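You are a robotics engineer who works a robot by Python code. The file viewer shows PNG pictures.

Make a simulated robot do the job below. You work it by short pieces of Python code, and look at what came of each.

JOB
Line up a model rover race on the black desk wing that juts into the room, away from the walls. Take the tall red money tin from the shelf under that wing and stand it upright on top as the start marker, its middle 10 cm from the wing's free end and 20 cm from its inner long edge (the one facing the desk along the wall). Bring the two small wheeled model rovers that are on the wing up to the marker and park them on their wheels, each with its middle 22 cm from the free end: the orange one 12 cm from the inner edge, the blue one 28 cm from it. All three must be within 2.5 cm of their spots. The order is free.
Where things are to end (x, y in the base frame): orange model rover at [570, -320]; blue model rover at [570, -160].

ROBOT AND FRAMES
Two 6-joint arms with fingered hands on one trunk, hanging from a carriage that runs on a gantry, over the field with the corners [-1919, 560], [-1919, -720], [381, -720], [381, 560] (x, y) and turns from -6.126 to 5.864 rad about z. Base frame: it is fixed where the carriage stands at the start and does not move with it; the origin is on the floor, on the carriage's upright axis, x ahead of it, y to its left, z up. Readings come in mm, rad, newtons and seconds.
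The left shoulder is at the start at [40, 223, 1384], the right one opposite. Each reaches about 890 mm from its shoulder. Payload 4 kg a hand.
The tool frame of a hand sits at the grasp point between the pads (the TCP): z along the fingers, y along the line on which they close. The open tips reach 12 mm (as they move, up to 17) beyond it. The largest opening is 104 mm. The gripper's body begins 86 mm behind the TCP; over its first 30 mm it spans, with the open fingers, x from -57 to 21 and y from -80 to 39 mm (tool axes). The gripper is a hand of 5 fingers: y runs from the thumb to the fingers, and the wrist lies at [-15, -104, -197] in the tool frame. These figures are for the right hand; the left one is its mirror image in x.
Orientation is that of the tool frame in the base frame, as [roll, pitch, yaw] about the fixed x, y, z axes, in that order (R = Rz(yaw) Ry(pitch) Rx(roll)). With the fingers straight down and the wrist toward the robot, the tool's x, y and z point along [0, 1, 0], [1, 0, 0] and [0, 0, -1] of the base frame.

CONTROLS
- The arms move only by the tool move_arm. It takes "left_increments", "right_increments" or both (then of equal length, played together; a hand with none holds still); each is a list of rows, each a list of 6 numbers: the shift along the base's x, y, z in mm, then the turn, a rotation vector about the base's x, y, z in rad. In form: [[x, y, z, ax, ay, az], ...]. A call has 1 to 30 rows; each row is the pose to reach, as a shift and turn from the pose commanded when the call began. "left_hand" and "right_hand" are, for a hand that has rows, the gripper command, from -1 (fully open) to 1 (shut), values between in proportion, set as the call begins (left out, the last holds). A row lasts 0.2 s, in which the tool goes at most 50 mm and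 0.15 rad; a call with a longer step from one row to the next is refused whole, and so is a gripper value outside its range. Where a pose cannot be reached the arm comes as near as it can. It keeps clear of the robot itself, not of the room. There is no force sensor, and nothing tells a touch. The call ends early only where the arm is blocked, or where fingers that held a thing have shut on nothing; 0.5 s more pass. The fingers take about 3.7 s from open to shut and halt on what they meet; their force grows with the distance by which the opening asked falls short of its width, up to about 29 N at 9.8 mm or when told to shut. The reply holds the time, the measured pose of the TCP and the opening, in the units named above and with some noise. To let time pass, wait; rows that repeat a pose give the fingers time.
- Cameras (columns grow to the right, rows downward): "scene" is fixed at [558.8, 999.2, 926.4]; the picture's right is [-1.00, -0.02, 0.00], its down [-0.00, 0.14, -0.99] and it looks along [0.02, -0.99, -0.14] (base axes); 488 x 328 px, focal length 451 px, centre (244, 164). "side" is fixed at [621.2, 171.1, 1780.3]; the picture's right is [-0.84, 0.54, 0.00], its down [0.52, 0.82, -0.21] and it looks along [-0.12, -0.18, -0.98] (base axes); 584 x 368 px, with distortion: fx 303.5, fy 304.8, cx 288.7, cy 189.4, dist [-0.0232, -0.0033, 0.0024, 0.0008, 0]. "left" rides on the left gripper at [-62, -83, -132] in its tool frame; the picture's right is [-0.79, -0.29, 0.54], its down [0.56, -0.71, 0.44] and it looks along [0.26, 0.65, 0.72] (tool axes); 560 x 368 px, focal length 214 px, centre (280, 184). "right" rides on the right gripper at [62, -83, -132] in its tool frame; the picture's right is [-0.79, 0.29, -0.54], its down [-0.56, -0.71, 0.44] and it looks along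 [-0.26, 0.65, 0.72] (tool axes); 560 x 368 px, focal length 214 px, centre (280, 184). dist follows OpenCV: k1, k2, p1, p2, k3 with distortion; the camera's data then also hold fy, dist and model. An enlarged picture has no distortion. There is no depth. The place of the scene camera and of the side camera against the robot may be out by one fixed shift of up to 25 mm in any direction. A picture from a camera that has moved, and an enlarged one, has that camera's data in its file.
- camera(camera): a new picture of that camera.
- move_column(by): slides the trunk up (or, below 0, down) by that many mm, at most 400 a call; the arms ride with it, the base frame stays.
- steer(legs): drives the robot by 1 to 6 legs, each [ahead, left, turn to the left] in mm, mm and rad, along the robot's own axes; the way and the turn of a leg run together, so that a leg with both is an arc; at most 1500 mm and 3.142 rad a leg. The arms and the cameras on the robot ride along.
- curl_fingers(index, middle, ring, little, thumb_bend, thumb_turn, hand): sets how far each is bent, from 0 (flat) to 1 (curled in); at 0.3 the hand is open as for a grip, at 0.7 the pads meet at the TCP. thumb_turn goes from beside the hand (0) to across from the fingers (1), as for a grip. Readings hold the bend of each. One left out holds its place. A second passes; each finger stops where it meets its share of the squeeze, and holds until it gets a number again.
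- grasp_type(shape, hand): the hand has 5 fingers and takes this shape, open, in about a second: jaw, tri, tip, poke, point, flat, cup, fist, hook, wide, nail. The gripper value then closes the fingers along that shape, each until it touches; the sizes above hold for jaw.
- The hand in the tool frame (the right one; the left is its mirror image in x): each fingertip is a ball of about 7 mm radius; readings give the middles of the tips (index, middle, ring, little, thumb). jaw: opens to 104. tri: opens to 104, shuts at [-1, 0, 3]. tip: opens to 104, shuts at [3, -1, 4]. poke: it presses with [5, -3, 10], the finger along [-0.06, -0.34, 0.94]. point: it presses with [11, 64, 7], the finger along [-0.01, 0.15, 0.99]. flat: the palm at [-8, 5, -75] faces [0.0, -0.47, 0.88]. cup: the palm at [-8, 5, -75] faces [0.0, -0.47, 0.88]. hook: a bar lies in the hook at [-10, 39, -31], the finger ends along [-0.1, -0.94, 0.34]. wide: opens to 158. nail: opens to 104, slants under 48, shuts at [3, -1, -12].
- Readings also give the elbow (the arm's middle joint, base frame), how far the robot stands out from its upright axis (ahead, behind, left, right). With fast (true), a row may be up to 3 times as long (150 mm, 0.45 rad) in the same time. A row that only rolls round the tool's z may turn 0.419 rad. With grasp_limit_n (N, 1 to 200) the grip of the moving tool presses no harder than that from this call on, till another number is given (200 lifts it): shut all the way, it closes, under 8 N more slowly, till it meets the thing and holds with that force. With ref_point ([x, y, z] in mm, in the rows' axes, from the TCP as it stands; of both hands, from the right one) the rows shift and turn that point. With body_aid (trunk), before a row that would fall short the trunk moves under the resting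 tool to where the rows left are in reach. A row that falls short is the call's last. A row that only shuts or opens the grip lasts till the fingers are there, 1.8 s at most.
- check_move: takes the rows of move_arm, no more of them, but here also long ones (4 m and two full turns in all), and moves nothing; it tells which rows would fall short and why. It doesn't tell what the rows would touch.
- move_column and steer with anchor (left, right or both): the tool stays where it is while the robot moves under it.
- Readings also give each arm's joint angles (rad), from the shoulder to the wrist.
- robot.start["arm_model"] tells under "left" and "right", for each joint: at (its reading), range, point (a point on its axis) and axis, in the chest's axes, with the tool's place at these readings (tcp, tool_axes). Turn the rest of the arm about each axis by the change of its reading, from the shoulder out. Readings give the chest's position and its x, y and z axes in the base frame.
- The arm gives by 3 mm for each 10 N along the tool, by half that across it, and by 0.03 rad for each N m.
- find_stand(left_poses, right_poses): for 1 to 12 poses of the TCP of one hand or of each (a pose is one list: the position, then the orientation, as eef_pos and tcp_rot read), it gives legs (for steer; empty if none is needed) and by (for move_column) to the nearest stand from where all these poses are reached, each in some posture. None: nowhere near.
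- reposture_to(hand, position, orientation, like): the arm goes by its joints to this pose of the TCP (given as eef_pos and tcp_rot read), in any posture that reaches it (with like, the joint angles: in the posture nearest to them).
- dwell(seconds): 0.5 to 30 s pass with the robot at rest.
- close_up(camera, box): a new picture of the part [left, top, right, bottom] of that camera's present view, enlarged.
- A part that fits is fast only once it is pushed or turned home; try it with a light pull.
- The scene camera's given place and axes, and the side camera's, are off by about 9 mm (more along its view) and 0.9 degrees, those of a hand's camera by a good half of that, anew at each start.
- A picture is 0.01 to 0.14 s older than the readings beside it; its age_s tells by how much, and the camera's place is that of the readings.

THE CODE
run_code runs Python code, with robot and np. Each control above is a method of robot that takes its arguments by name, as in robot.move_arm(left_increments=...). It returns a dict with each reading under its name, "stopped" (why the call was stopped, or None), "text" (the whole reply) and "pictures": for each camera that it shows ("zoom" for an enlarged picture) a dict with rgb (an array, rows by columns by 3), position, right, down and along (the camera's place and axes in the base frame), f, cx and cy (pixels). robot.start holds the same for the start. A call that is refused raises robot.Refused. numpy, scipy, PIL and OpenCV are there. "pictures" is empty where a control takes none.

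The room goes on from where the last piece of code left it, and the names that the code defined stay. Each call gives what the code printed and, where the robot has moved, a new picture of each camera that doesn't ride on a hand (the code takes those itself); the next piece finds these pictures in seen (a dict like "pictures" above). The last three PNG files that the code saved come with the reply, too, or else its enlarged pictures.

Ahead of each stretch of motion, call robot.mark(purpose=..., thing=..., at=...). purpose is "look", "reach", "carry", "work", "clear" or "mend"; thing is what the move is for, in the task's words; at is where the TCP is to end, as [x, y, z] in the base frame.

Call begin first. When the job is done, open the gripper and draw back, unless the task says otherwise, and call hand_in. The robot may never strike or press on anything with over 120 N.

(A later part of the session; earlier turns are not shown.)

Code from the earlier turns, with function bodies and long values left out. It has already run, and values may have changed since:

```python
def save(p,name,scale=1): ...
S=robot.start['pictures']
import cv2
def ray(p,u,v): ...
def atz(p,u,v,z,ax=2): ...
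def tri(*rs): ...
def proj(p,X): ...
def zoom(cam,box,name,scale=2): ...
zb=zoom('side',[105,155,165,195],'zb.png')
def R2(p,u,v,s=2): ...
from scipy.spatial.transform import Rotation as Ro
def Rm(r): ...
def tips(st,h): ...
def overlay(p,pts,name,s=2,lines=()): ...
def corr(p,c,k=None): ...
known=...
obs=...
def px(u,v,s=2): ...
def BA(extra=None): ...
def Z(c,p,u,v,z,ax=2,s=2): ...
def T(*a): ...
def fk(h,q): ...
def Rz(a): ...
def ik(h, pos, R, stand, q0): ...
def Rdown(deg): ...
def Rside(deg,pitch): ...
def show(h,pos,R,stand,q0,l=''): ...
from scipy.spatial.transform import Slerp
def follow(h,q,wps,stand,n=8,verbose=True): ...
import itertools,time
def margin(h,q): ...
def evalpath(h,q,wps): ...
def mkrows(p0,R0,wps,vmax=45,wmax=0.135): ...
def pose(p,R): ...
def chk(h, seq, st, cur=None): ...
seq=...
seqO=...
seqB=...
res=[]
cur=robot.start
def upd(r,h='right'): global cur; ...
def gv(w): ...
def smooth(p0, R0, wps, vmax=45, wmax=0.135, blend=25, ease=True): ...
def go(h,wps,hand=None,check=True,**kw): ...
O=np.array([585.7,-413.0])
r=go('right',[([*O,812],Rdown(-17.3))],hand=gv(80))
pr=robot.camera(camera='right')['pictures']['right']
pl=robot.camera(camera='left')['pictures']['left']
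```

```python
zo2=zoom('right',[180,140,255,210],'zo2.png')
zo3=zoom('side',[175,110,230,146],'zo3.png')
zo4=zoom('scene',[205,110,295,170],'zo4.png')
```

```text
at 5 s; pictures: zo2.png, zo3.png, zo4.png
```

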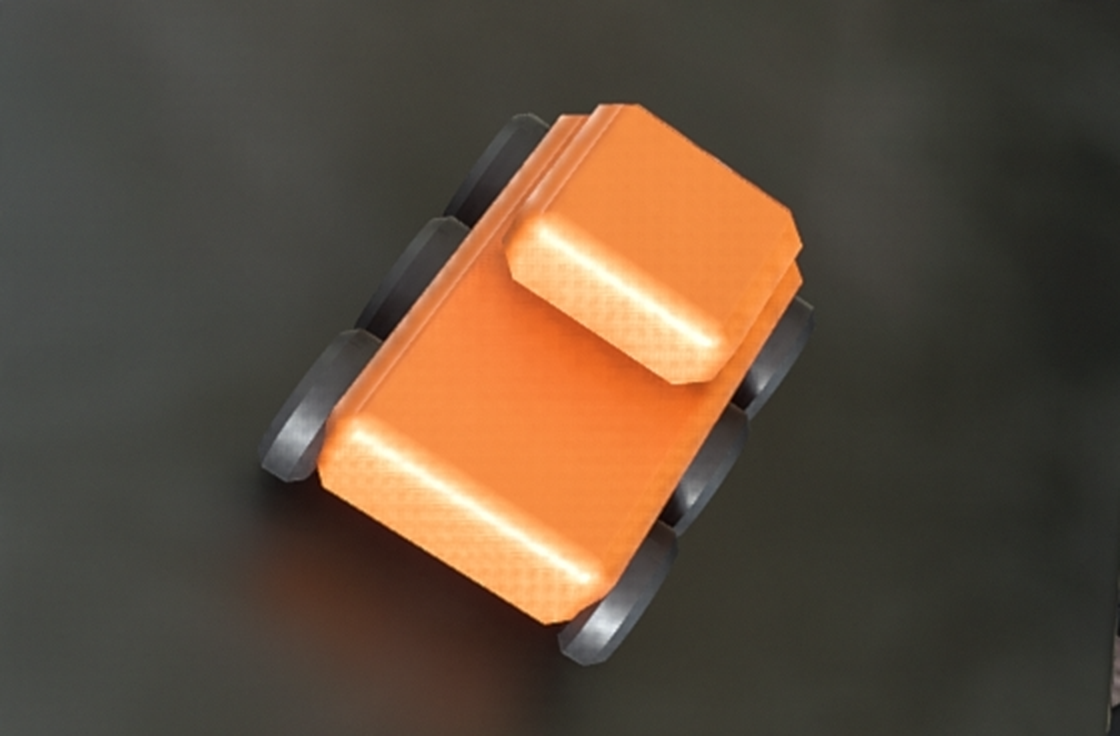

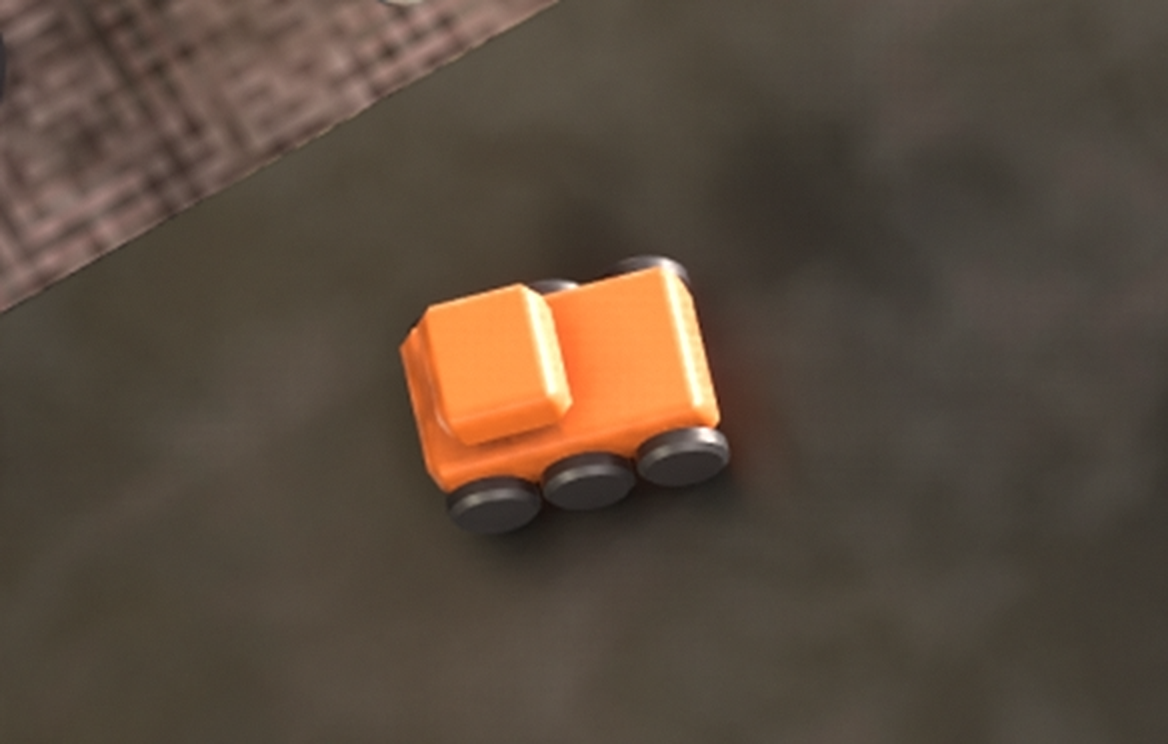

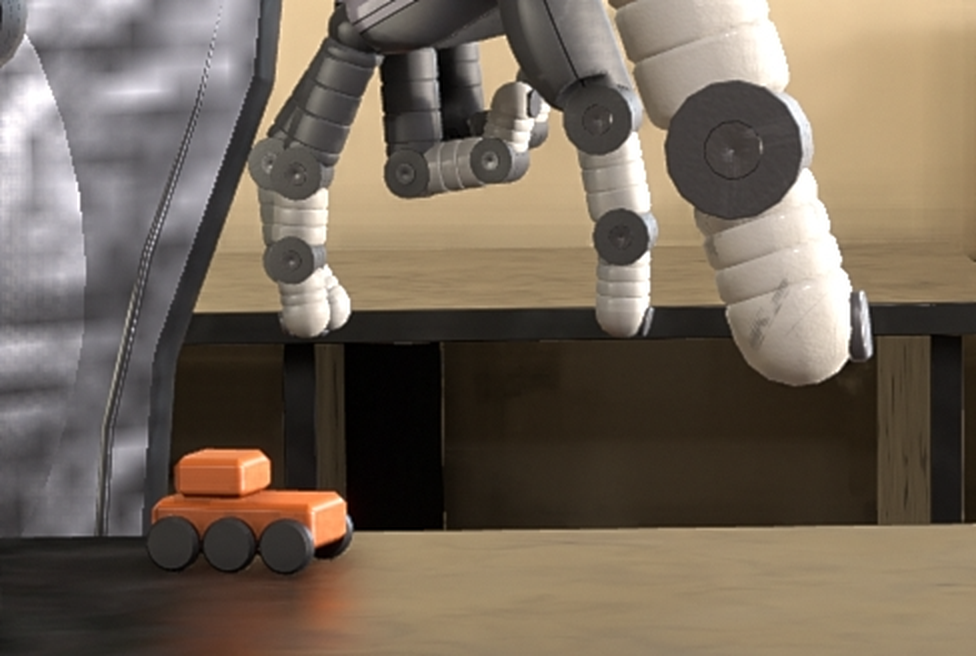

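```python
TR2,TL2=tips(cur,'right'),tips(cur,'left')
known+=[('scene',zo4,306,311,TR2[0]),('scene',zo4,621,311,TR2[4]),('scene',zo4,795,326,TL2[4])]
obs['ocab2']=[('scene',zo4,223,452),('side',zo3,487,349),('right',zo2,668,221)]
obs['o2w1']=[('scene',zo4,171,544),('side',zo3,493,511)]
obs['o2w2']=[('scene',zo4,227,545),('side',zo3,589,487)]
obs['o2w3']=[('scene',zo4,284,547),('side',zo3,683,463)]
obs['bcab'].append(('right',pr,485,41))
obs['bw3'].append(('right',pr,485,91))
P=BA()
b=np.array([Z('side',zo3,u,v,761) for u,v in [(402,338),(672,264),(708,406),(430,474)]]); print(b,b.mean(0))
print([Z('right',zo2,u,v,749) for u,v in [(285,462),(583,647),(530,118),(803,303)]])
print([Z('right',zo2,u,v,760.5) for u,v in [(355,428),(597,578)]])
print('post',T(('left',S['left'],328,167),('left',pl,285,131)))
```

```text
cost 20.848126916217918 n 84 max 2.3064638612754504 shift [3.058 8.136 0.489]
scene [ -7.47    1.25  -21.42   -0.003   0.001   0.013]
side [ 3.409  4.561 -0.337 -0.006  0.003 -0.002]
right [-3.753  1.43  -6.15  -0.001 -0.003  0.001]
left [-3.078  1.815 11.532 -0.001  0.     0.002]
ic [ 361.3 -437.   742. ] [0.8 1.2 1.1]
oc [360.  -34.9 742.3] [0.9 1.1 1.1]
ocab [ 594.1 -414.   772.8] [0.8 1.2 1.1]
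bcab [ 948.1 -340.   771.3] [1.  1.1 1.2]
bw1 [ 936.3 -324.2  747.6] [1.  1.2 1.4]
bw2 [ 928.3 -339.3  748.2] [1.  1.2 1.1]
bw3 [ 920.7 -354.3  748.1] [1.  1.1 1.2]
ow1 [ 607.9 -401.   748.9] [0.8 1.4 1.2]
ow2 [ 591.6 -396.5  748.4] [0.8 1.4 1.1]
ow3 [ 575.5 -390.7  749.1] [0.8 1.4 1.2]
sfr [368.4 -54.3 392.6] [1.4 2.1 2. ]
tfl [458.9 -67.4 395.4] [1.4 2.1 1.9]
ocab2 [ 654.6 -368.3  773.1] [0.8 1.  1.1]
o2w1 [ 669.3 -354.4  748.6] [0.8 1.3 1.2]
o2w2 [ 652.9 -349.1  748.9] [0.8 1.3 1.2]
o2w3 [ 636.6 -344.3  748.8] [0.8 1.3 1.2]
[[ 667.185 -384.972  761.   ]
 [ 620.329 -371.859  761.   ]
 [ 628.021 -345.129  761.   ]
 [ 675.262 -359.978  761.   ]] [ 647.699 -365.484  761.   ]
[array([ 629.519, -343.561,  749.   ]), array([ 619.878, -374.465,  749.   ]), array([ 678.581, -356.55 ,  749.   ]), array([ 668.359, -390.075,  749.   ])]
[array([ 628.691, -347.354,  760.5  ]), array([ 621.375, -371.59 ,  760.5  ])]
post (array([1758.18 ,  829.915,  872.933]), [1.1, 1.1])
at 5 s; pictures: none, as the robot has not moved
```

```python
O=np.array([647.6,-365.4])
robot.mark(purpose='reach',thing='orange model rover',at=[648,-365,757])
r=go('right',[([*O,800],Rdown(-17)),([*O,757],Rdown(-17),16)])
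pr=robot.camera(camera='right')['pictures']['right']
zo=zoom('right',[190,130,380,330],'r.png')
zo=zoom('scene',[195,125,265,172],'zo.png')
```

```text
t 6.8 stopped None right [648.4, -365.6, 757.9] [3.14, -0.002, 1.279] w 82.1 q [0.543, 0.119, 0.0, 0.944, -0.075, -0.862, 0.295] chest [-0.3, -0.3, 1275.0]
at 7 s; pictures: scene, side, r.png, zo.png
```

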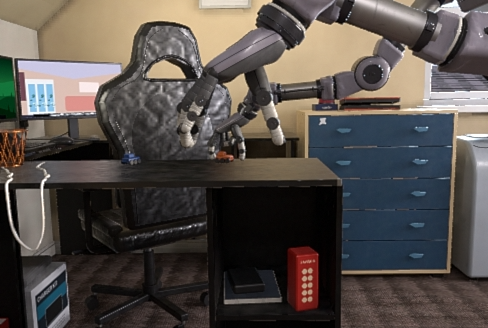

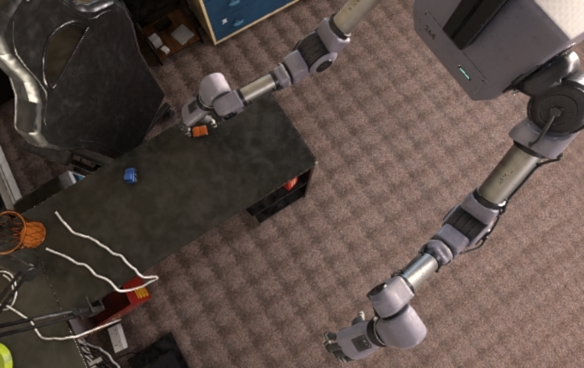

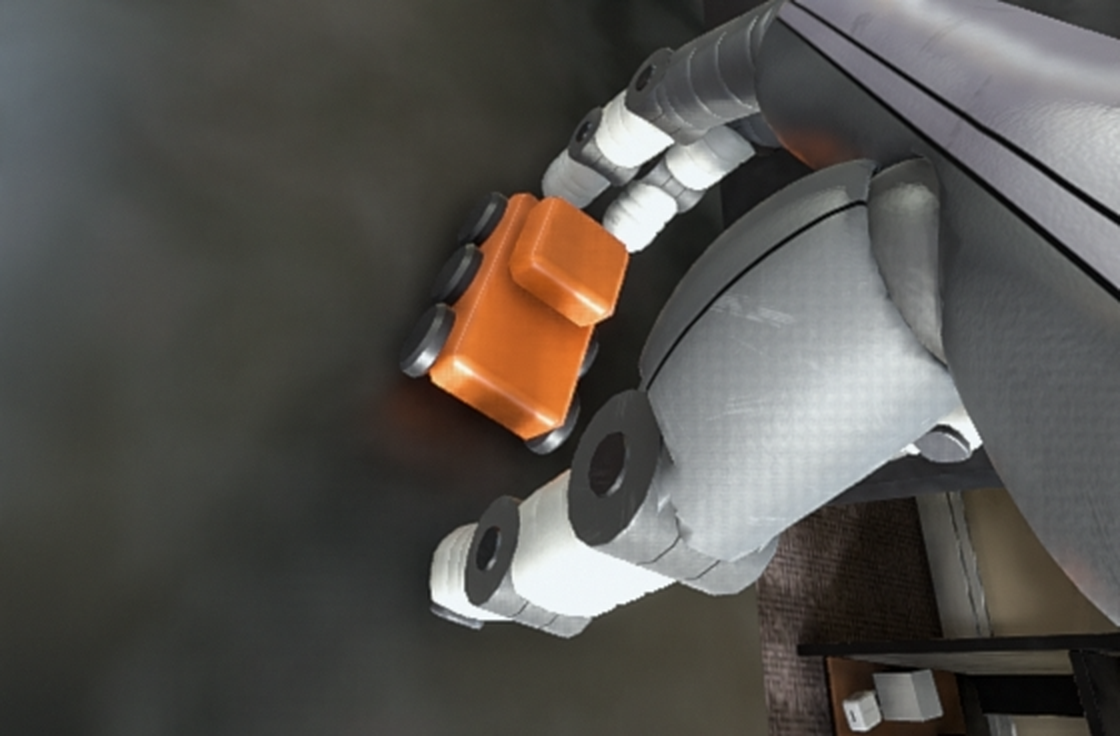

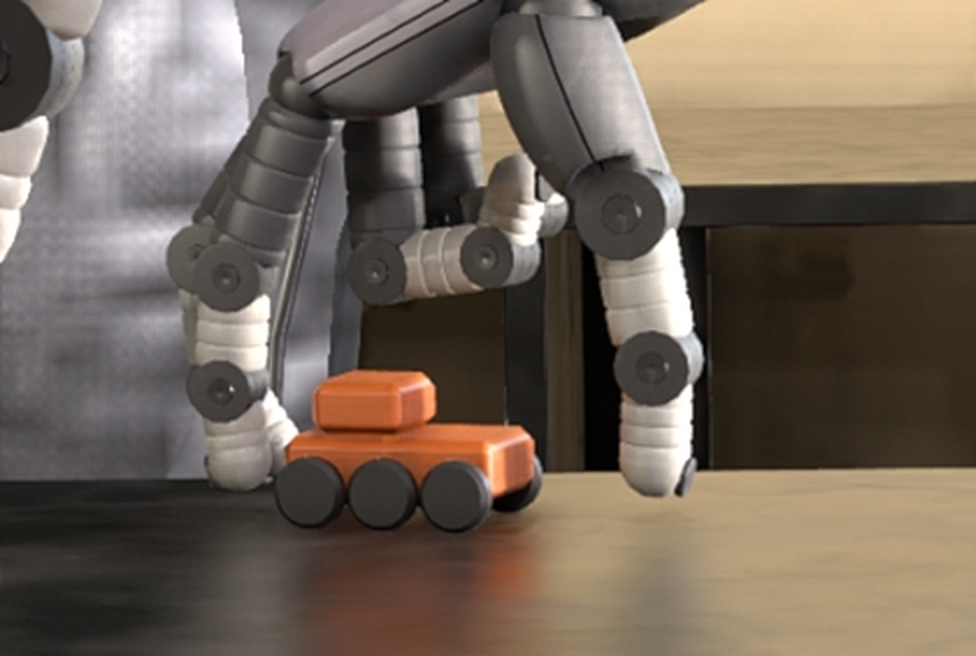

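```python
zr=robot.close_up(camera='right',box=[190,130,380,330])['pictures']['zoom']
zo5=zoom('side',[175,110,230,146],'zo5.png')
print(T(('scene',zo,374,373),('right',zr,576,250)))
print(Z('right',zr,576,250,773),[Z('right',zr,u,v,760.5) for u,v in [(455,360),(555,420)]])
print(Z('scene',zo,380,495,-345,1))
print(tips(cur,'right'))
```

```text
(array([ 664.518, -357.347,  773.29 ]), [0.8, 0.8])
[ 663.799 -357.25   773.   ] [array([ 638.623, -338.383,  760.5  ]), array([ 631.911, -361.768,  760.5  ])]
[ 663.461 -345.     748.147]
[[ 696.029 -370.084  754.394]
 [ 690.938 -389.123  753.555]
 [ 634.294 -387.58   812.339]
 [ 627.146 -402.991  820.001]
 [ 602.53  -351.817  755.324]]
at 7 s; pictures: zo5.png
```

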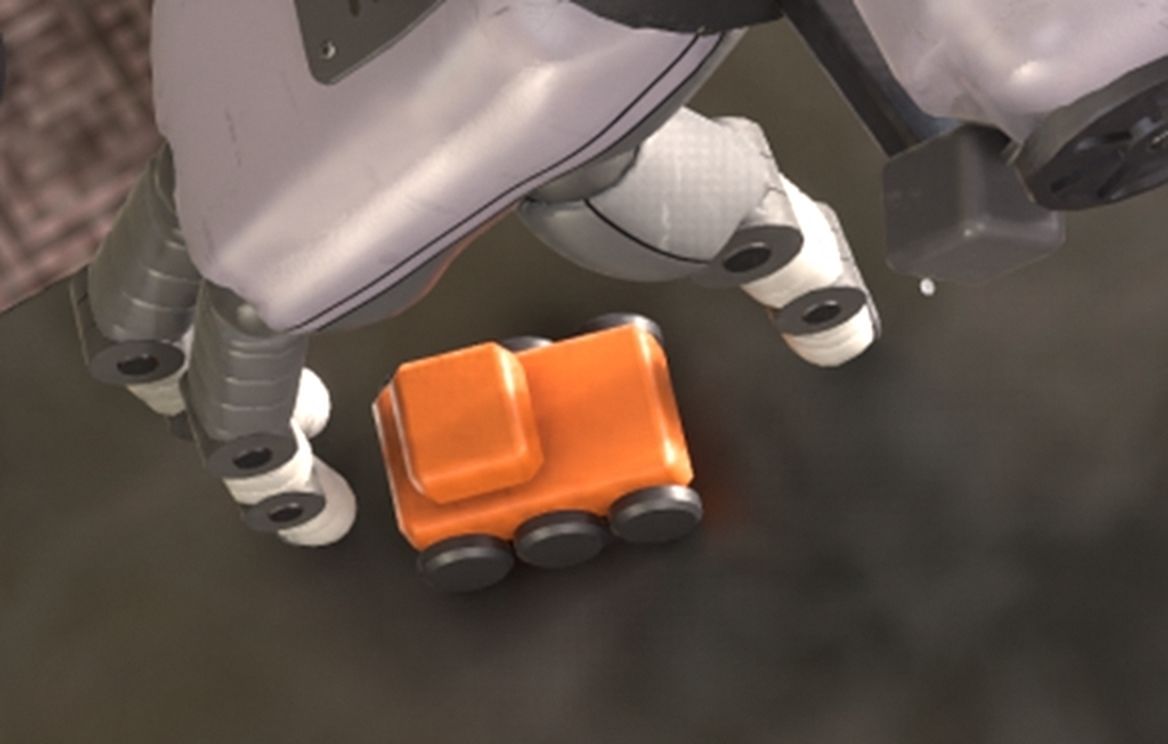

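```python
b=np.array([Z('side',zo5,u,v,761) for u,v in [(374,396),(644,322),(681,464),(402,532)]]); print(b.mean(0))
def blob(p,col):
    hsv=cv2.cvtColor(np.asarray(p['rgb']).astype(np.uint8),cv2.COLOR_RGB2HSV).astype(int)
    H,Sa,V=hsv[...,0],hsv[...,1],hsv[...,2]
    m={'o':(H>5)&(H<22)&(Sa>130)&(V>150),'b':(H>100)&(H<120)&(Sa>90)&(V>90),'r':((H<6)|(H>172))&(Sa>140)&(V>90)}[col]
    n,l,s,c=cv2.connectedComponentsWithStats(m.astype(np.uint8)); i=1+np.argmax(s[1:,4]); return c[i]
print('before',Z('side',zo5,*blob(zo5,'o'),762,s=1))
O=b.mean(0)[:2]
robot.mark(purpose='reach',thing='orange model rover',at=[float(O[0]),float(O[1]),757])
r=go('right',[([*O,757.3],Rdown(-17),16)])
zo6=zoom('side',[175,110,230,146],'zo6.png')
print('after',Z('side',zo6,*blob(zo6,'o'),762,s=1))
```

```text
[ 657.059 -358.557  761.   ]
before [ 656.404 -356.569  762.   ]
t 7.7 stopped None right [657.3, -358.3, 755.5] [3.137, -0.001, 1.268] w 82.1 q [0.574, 0.101, 0.0, 0.89, -0.105, -0.841, 0.319] chest [-0.2, -0.3, 1275.0]
after [ 656.236 -356.249  762.   ]
at 8 s; pictures: scene, side, zo6.png
```

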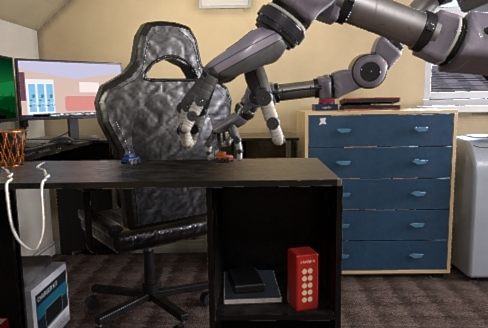

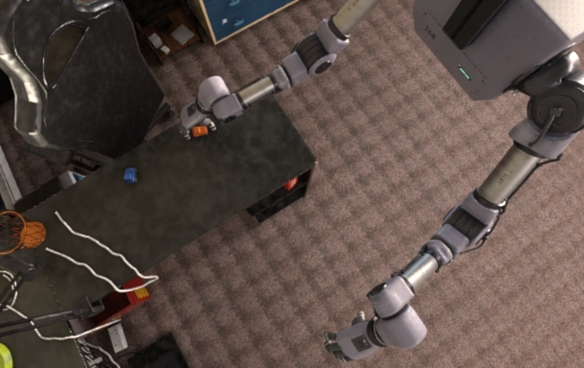

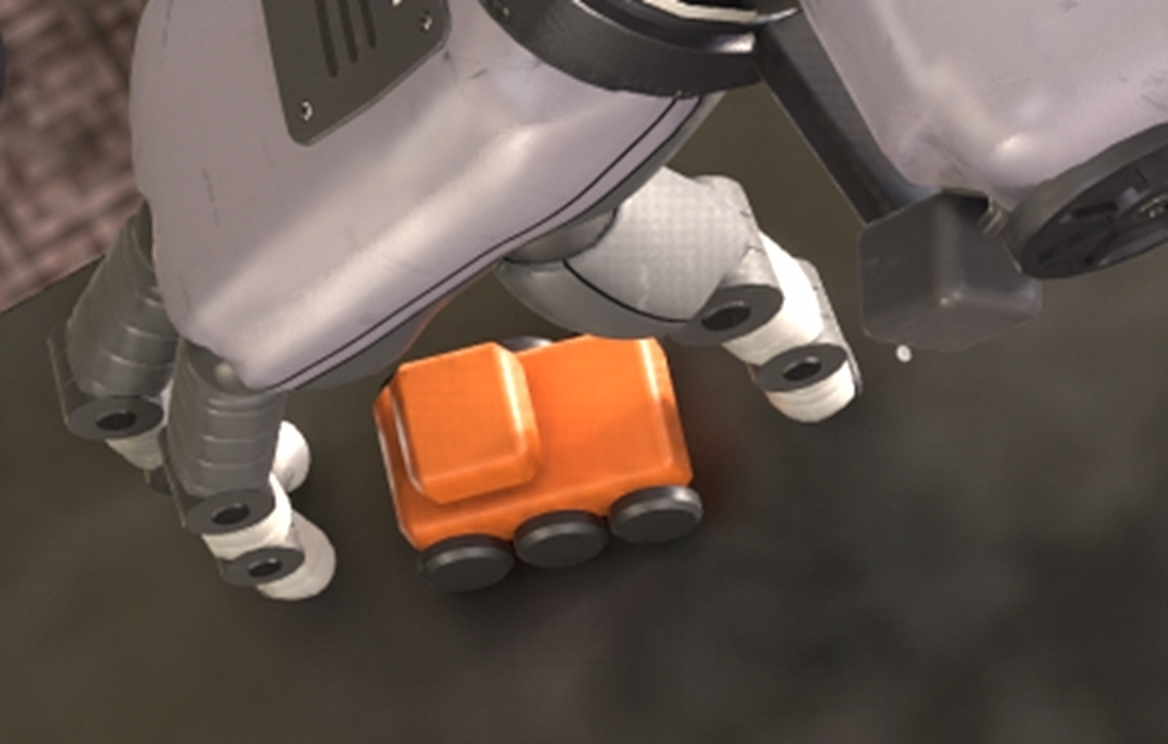

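```python
r=upd(robot.move_arm(right_increments=[[0,0,1.2,0,0,0]]*6,right_hand=1,grasp_limit_n=9))
print(r['right_fingertips'])
zr=zoom('right',[190,130,380,330],'r.png')
zo=zoom('scene',[195,125,265,172],'zo.png')
```

```text
t 9.4 stopped None right [657.4, -357.8, 755.8] [3.137, -0.001, 1.268] w 47.5 q [0.576, 0.101, 0.0, 0.89, -0.108, -0.843, 0.319] chest [-0.3, -0.3, 1275.0]
[[7.6, 28.1, 4.3], [-9.9, 25.6, 4.4], [-25.0, -7.1, -54.5], [-41.8, -9.5, -62.2], [0.8, -36.0, 3.5]]
at 9 s; pictures: scene, side, r.png, zo.png
```

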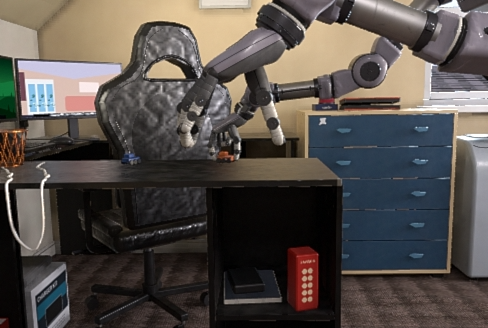

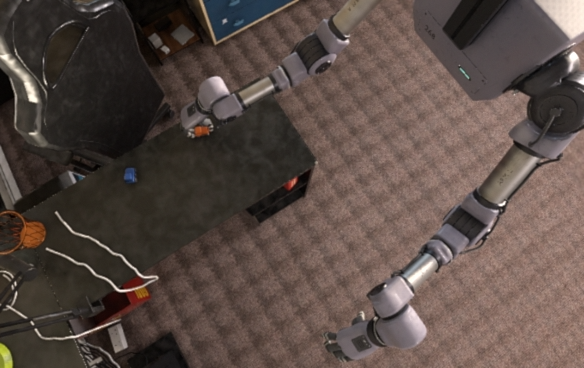

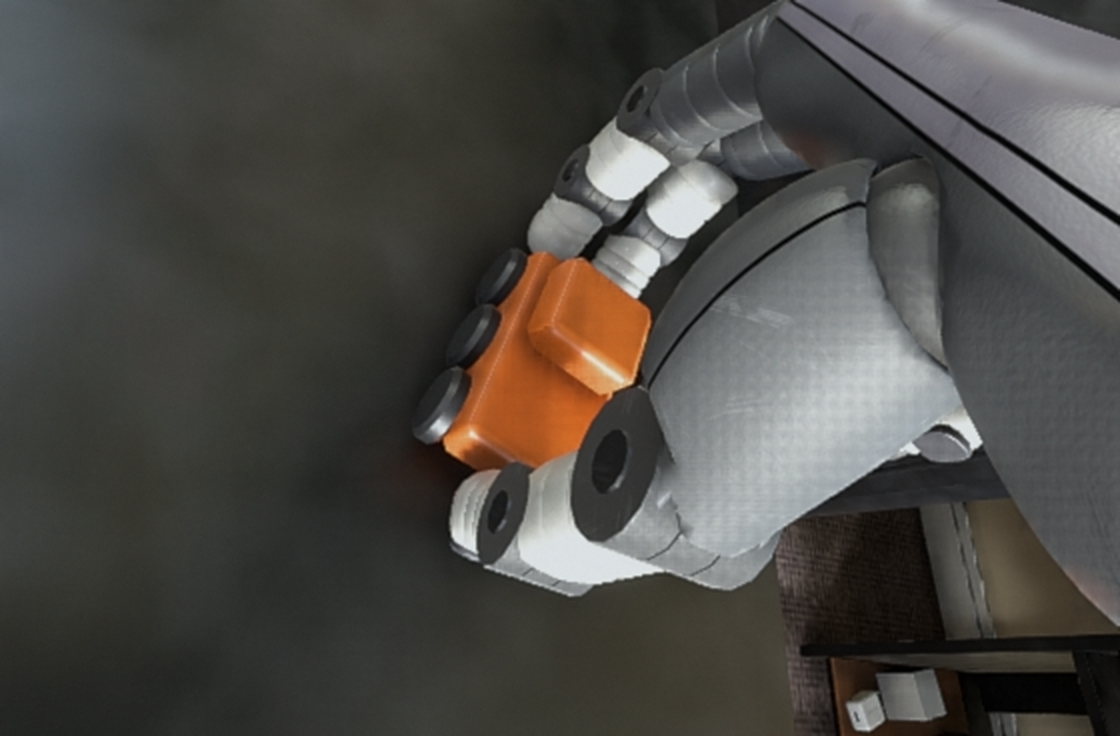

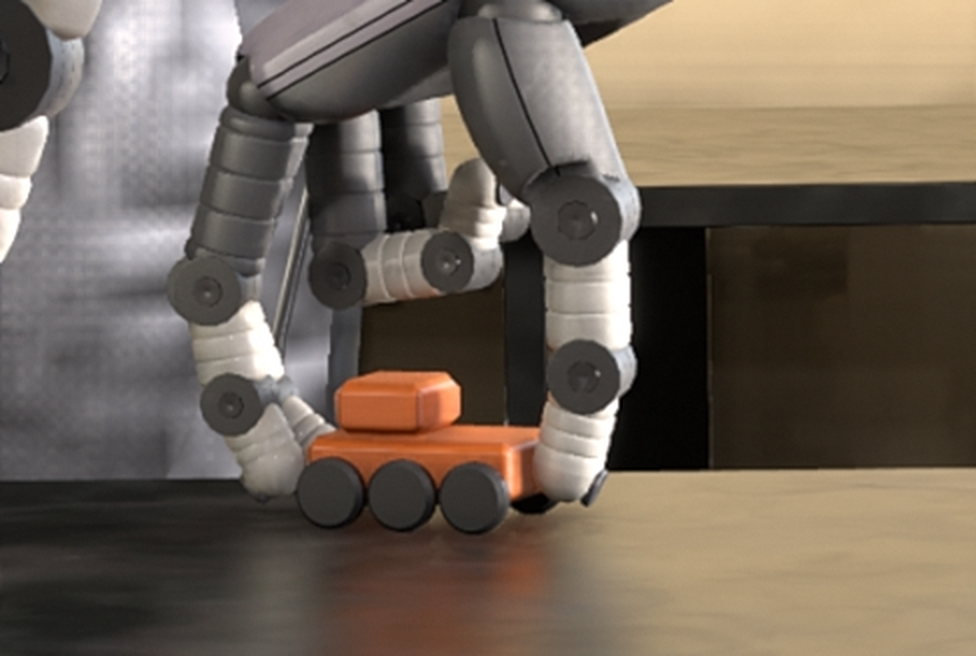

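```python
w=[Z('right',zr,u,v,748.5) for u,v in [(496,273),(466,333),(432,402)]]; d=w[0]-w[2]; hd=np.degrees(np.arctan2(d[1],d[0]))
n=np.array([np.sin(np.radians(hd)),-np.cos(np.radians(hd)),0]); ctr=w[1]+17.5*n
print(w,hd,ctr)
assert -30<hd<-12
p0=np.array(cur['right_eef_pos']); a0=np.degrees(cur['right_tcp_rot'][2])-90
off=Rz(np.radians(-hd))@(ctr-p0); print(off)
tgt=np.array([571,-320])-off[:2]
robot.mark(purpose='carry',thing='orange model rover',at=[float(tgt[0]),float(tgt[1]),756])
r=go('right',[([p0[0]-3,p0[1]+1,782],Rdown(a0),18),([*tgt,782],Rdown(a0-hd),35),([*tgt,756.3],Rdown(a0-hd),11)])
zr=zoom('right',[190,130,380,330],'r.png')
zo=zoom('scene',[220,125,290,172],'zo.png')
```

```text
[array([ 674.196, -344.575,  748.5  ]), array([ 657.811, -338.521,  748.5  ]), array([ 641.406, -332.559,  748.5  ])] -20.124305331917334 [ 651.79  -354.953  748.5  ]
[-6.247  0.743 -7.3  ]
t 11.5 stopped None right [576.5, -321.6, 756.4] [-3.137, 0.0, 1.621] w 41.6 q [0.284, 0.131, 0.0, 1.391, 0.176, -1.038, -0.086] chest [-0.3, -0.2, 1275.0]
at 11 s; pictures: scene, side, r.png, zo.png
```

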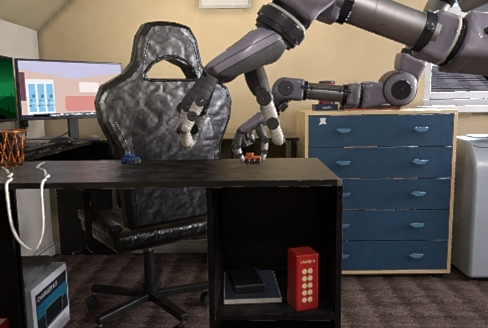

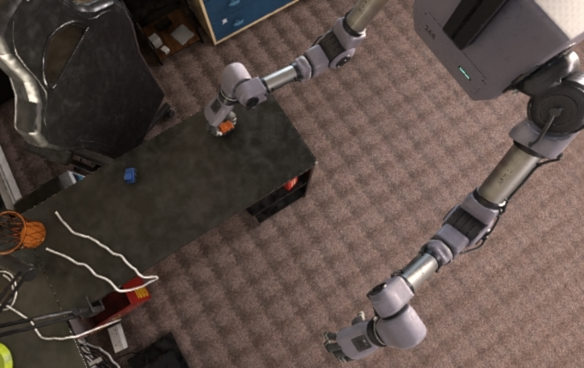

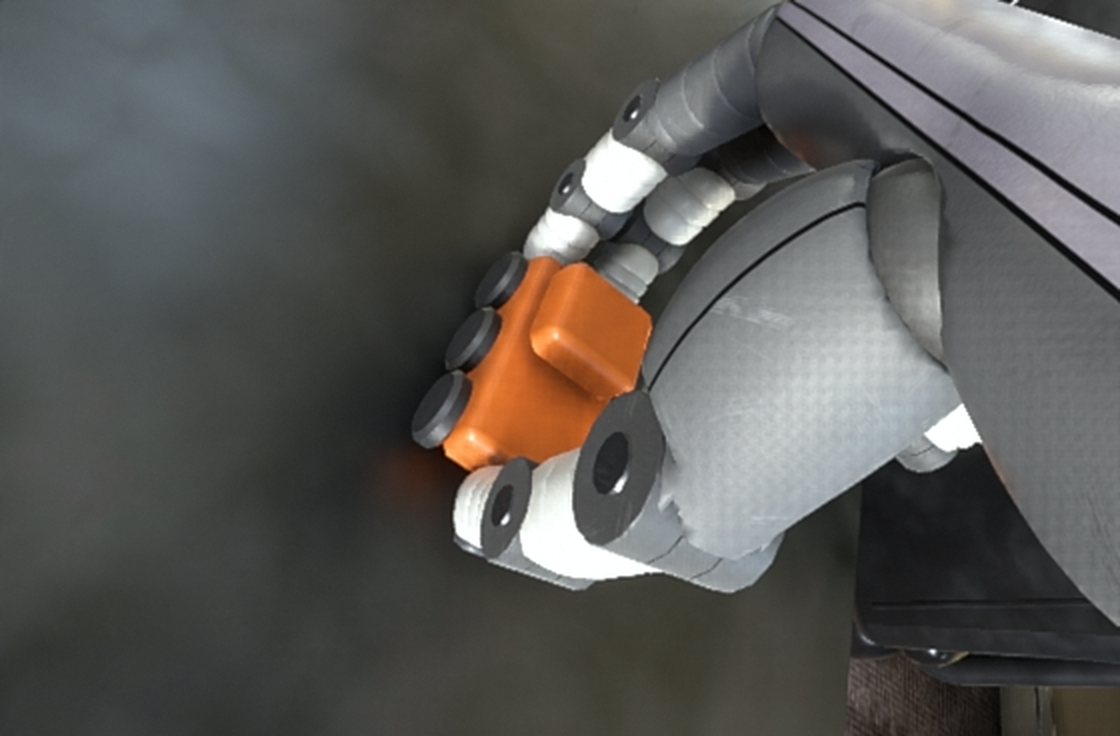

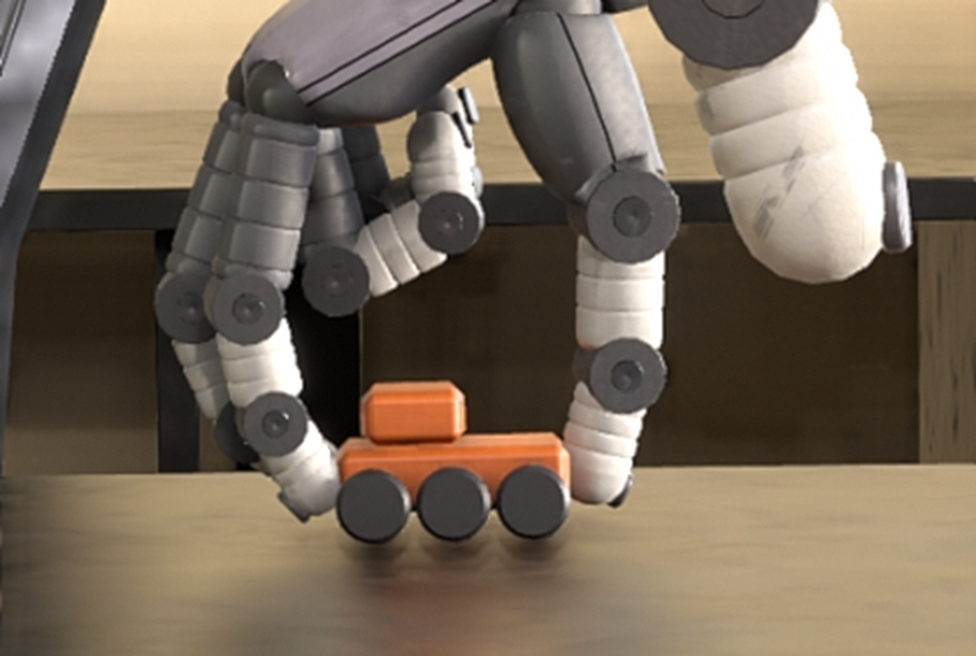

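```python
p0=np.array(cur['right_eef_pos'])
robot.mark(purpose='clear',thing='orange model rover',at=[580,-335,820])
r=upd(robot.move_arm(right_increments=[[0,0,0,0,0,0]],right_hand=gv(74)))
print(r['right_fingertips'])
assert r['right_gripper_width']>64
r=go('right',[([p0[0],p0[1],795],Rdown(3),22),([580,-335,820],Rdown(-5))])
zo=zoom('side',[195,110,255,150],'zo.png')
print('orange',Z('side',zo,*blob(zo,'o'),762,s=1))
zb3=zoom('side',[105,155,165,195],'zb3.png')
print('blue',Z('side',zb3,*blob(zb3,'b'),762,s=1),'was',Z('side',zb,*blob(zb,'b'),762,s=1))
print(chk('right',seqB,[350,200,1275,0],cur))
```

```text
t 13.2 stopped None right [576.5, -321.9, 756.5] [-3.137, 0.0, 1.621] w 77.4 q [0.284, 0.131, 0.0, 1.393, 0.176, -1.038, -0.086] chest [-0.3, -0.3, 1275.0]
[[10.1, 43.6, 3.9], [-9.8, 44.2, 4.4], [-26.6, -6.8, -55.4], [-42.7, -9.4, -61.8], [-0.6, -45.7, 3.2]]
t 14.5 stopped None right [580.7, -334.7, 821.5] [3.138, 0.002, 1.488] w 76.6 q [0.304, 0.143, 0.0, 1.548, 0.091, -1.204, 0.08] chest [-0.3, -0.3, 1275.0]
orange [ 572.133 -320.496  762.   ]
blue [ 943.57  -344.018  762.   ] was [ 943.624 -344.109  762.   ]
every row is in reach
at 15 s; pictures: scene, side, zo.png, zb3.png
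```

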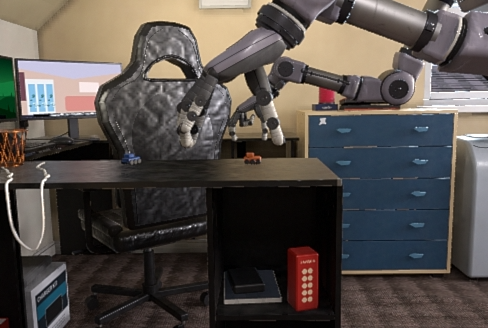

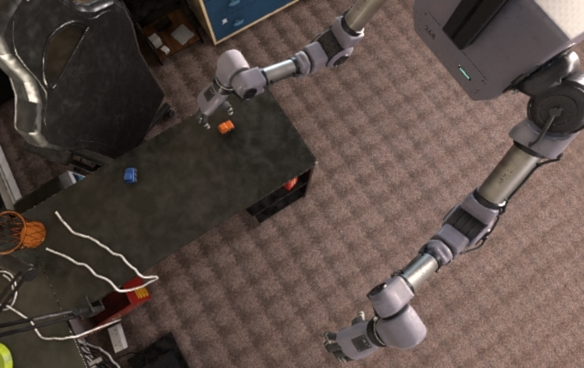

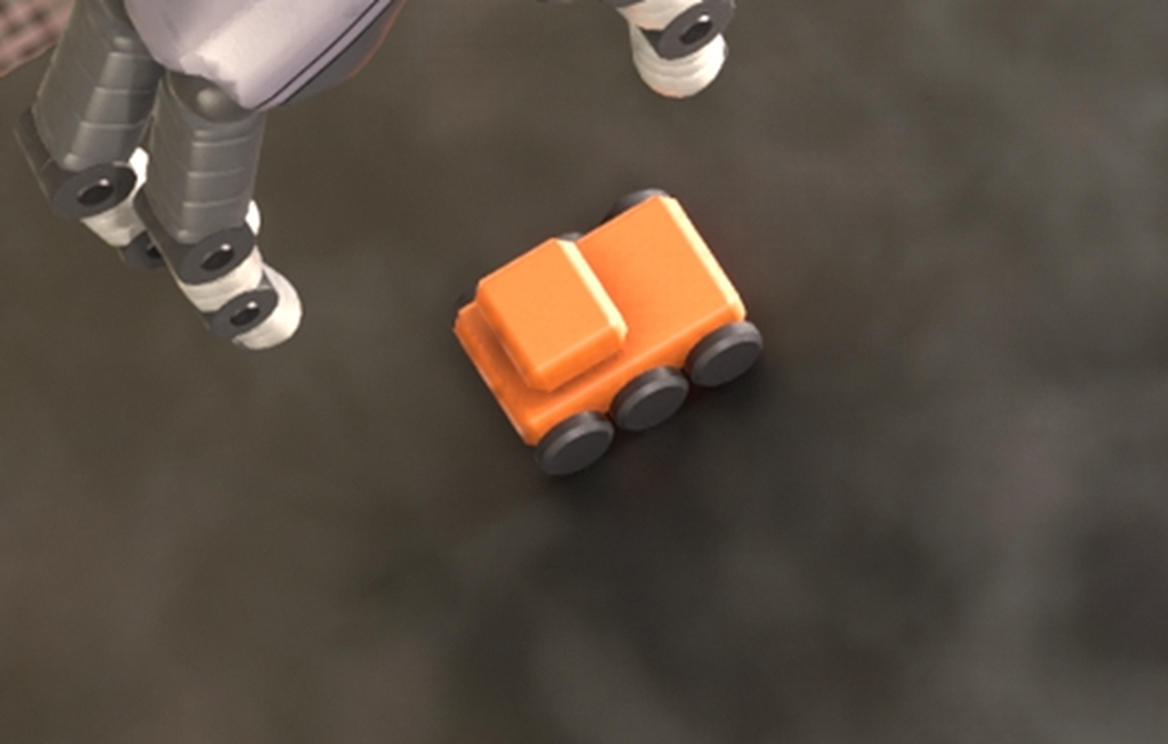

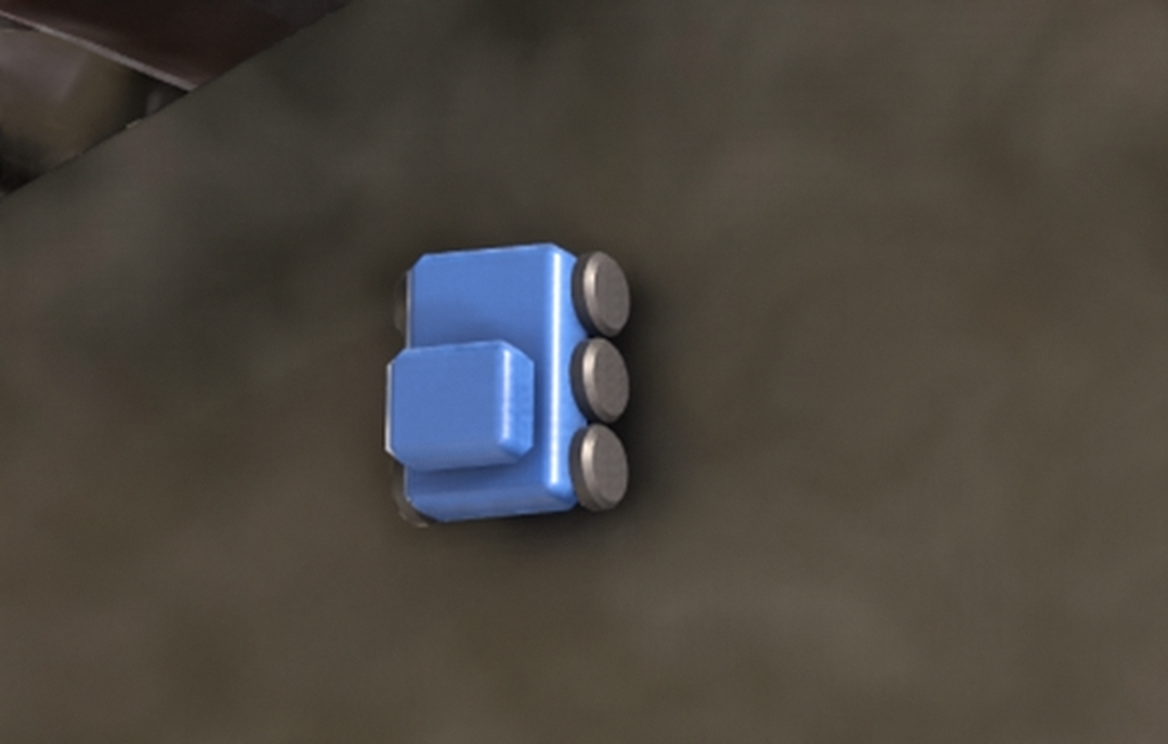

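```python
B=np.array([944.0,-347.3])
robot.mark(purpose='reach',thing='blue model rover',at=[944,-347,756])
upd(robot.steer(legs=[[350,200,0]])); print(cur['robot x, y, heading'],cur['chest axes'])
r=go('right',[([*B,803],Rdown(-27.3))],hand=gv(60))
zb3=zoom('side',[105,150,175,200],'zb3.png')
zr=zoom('right',[170,130,380,330],'r.png')
print('blue',Z('side',zb3,*blob(zb3,'b'),762,s=1))
```

```text
t 17.3 stopped None right [932.7, -125.7, 821.2] [3.138, 0.001, 1.498] w 76.6 q [0.304, 0.143, 0.0, 1.548, 0.091, -1.204, 0.079] chest [349.6, 203.5, 1273.2]
[348.8, 203.0, 0.004] [[1.0, 0.0062, 0.0001], [-0.0062, 1.0, 0.0], [-0.0001, 0.0, 1.0]]
t 19.3 stopped None right [942.9, -346.8, 804.4] [-3.139, -0.002, 1.092] w 60.8 q [0.471, 0.471, 0.0, 1.059, 0.225, -0.956, 0.323] chest [350.0, 203.7, 1273.2]
blue [ 949.851 -325.588  762.   ]
at 19 s; pictures: scene, side, zb3.png, r.png
```

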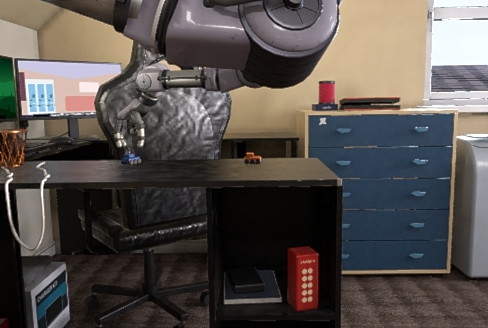

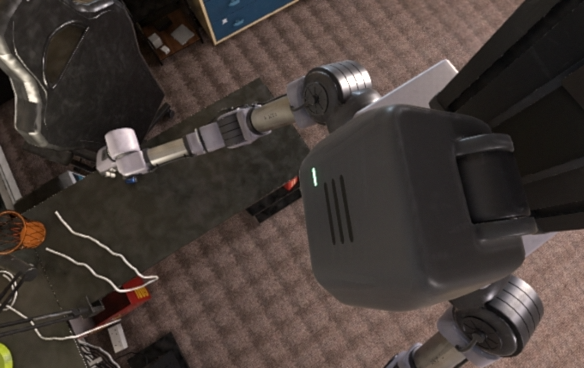

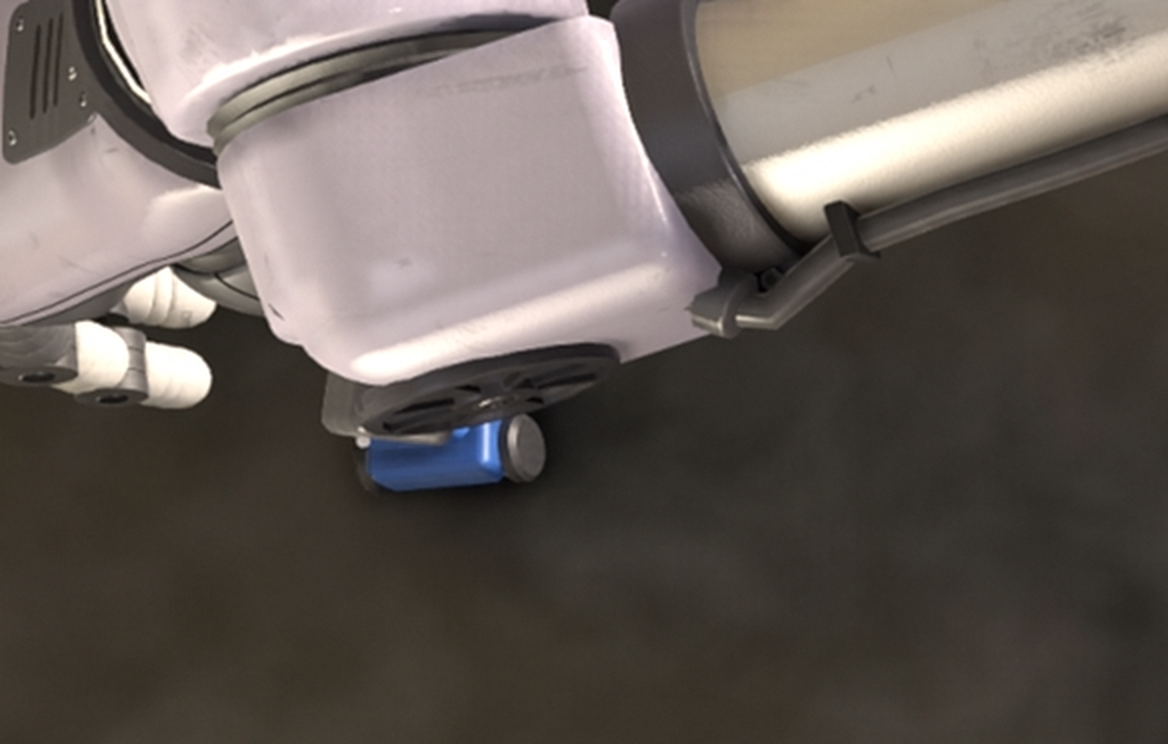

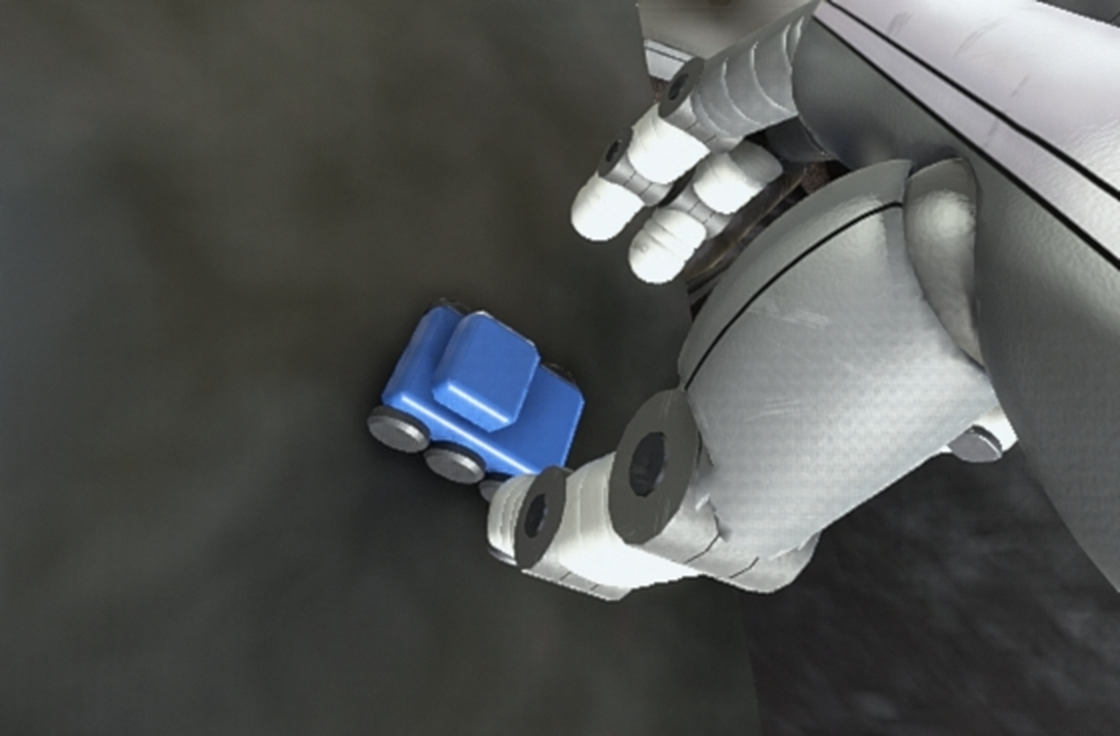

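```python
cab=Z('right',zr,492,363,772); w1=Z('right',zr,397,433,748.3); w2=Z('right',zr,453,467,748.3)
print(cab-P['bcab'],w1-P['bw1'],w2-P['bw2'])
d=((cab-P['bcab'])+(w1-P['bw1'])+(w2-P['bw2']))[:2]/3
assert np.linalg.norm(d)<6
Bg=B+d*0.7+2*Rdown(-27.3)[:2,1]
r=go('right',[([*Bg,755],Rdown(-27.3),16)])
zr0=zoom('right',[170,130,380,330],'r0.png')
c0=Z('right',zr,*blob(zr,'b'),764,s=1);c1_=Z('right',zr0,*blob(zr0,'b'),764,s=1); print(c0,c1_)
if np.linalg.norm(c0-c1_)<6:
    r=upd(robot.move_arm(right_increments=[[0,0,0,0,0,0]],right_hand=1,grasp_limit_n=9)); print(r['right_fingertips'])
zr=zoom('right',[170,130,380,330],'r.png')
zo=zoom('scene',[100,130,170,177],'zo.png')
```

```text
[-0.795  1.939  0.7  ] [-0.739  1.104  0.667] [-1.033  1.431  0.096]
t 20.9 stopped None right [946.2, -347.4, 753.0] [3.141, 0.005, 1.098] w 60.8 q [0.532, 0.424, 0.0, 0.819, 0.199, -0.773, 0.269] chest [349.9, 203.6, 1273.2]
[ 942.388 -340.267  764.   ] [ 944.552 -335.448  764.   ]
t 22.8 stopped None right [946.1, -348.0, 754.9] [3.141, 0.005, 1.098] w 31.5 q [0.532, 0.424, 0.0, 0.82, 0.199, -0.775, 0.271] chest [350.0, 203.6, 1273.2]
[[6.9, 20.8, 4.0], [-9.5, 20.8, 3.4], [-26.7, -6.8, -60.4], [-41.7, -9.2, -65.5], [0.2, -25.3, 3.7]]
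at 23 s; pictures: scene, side, r0.png, r.png, zo.png
```

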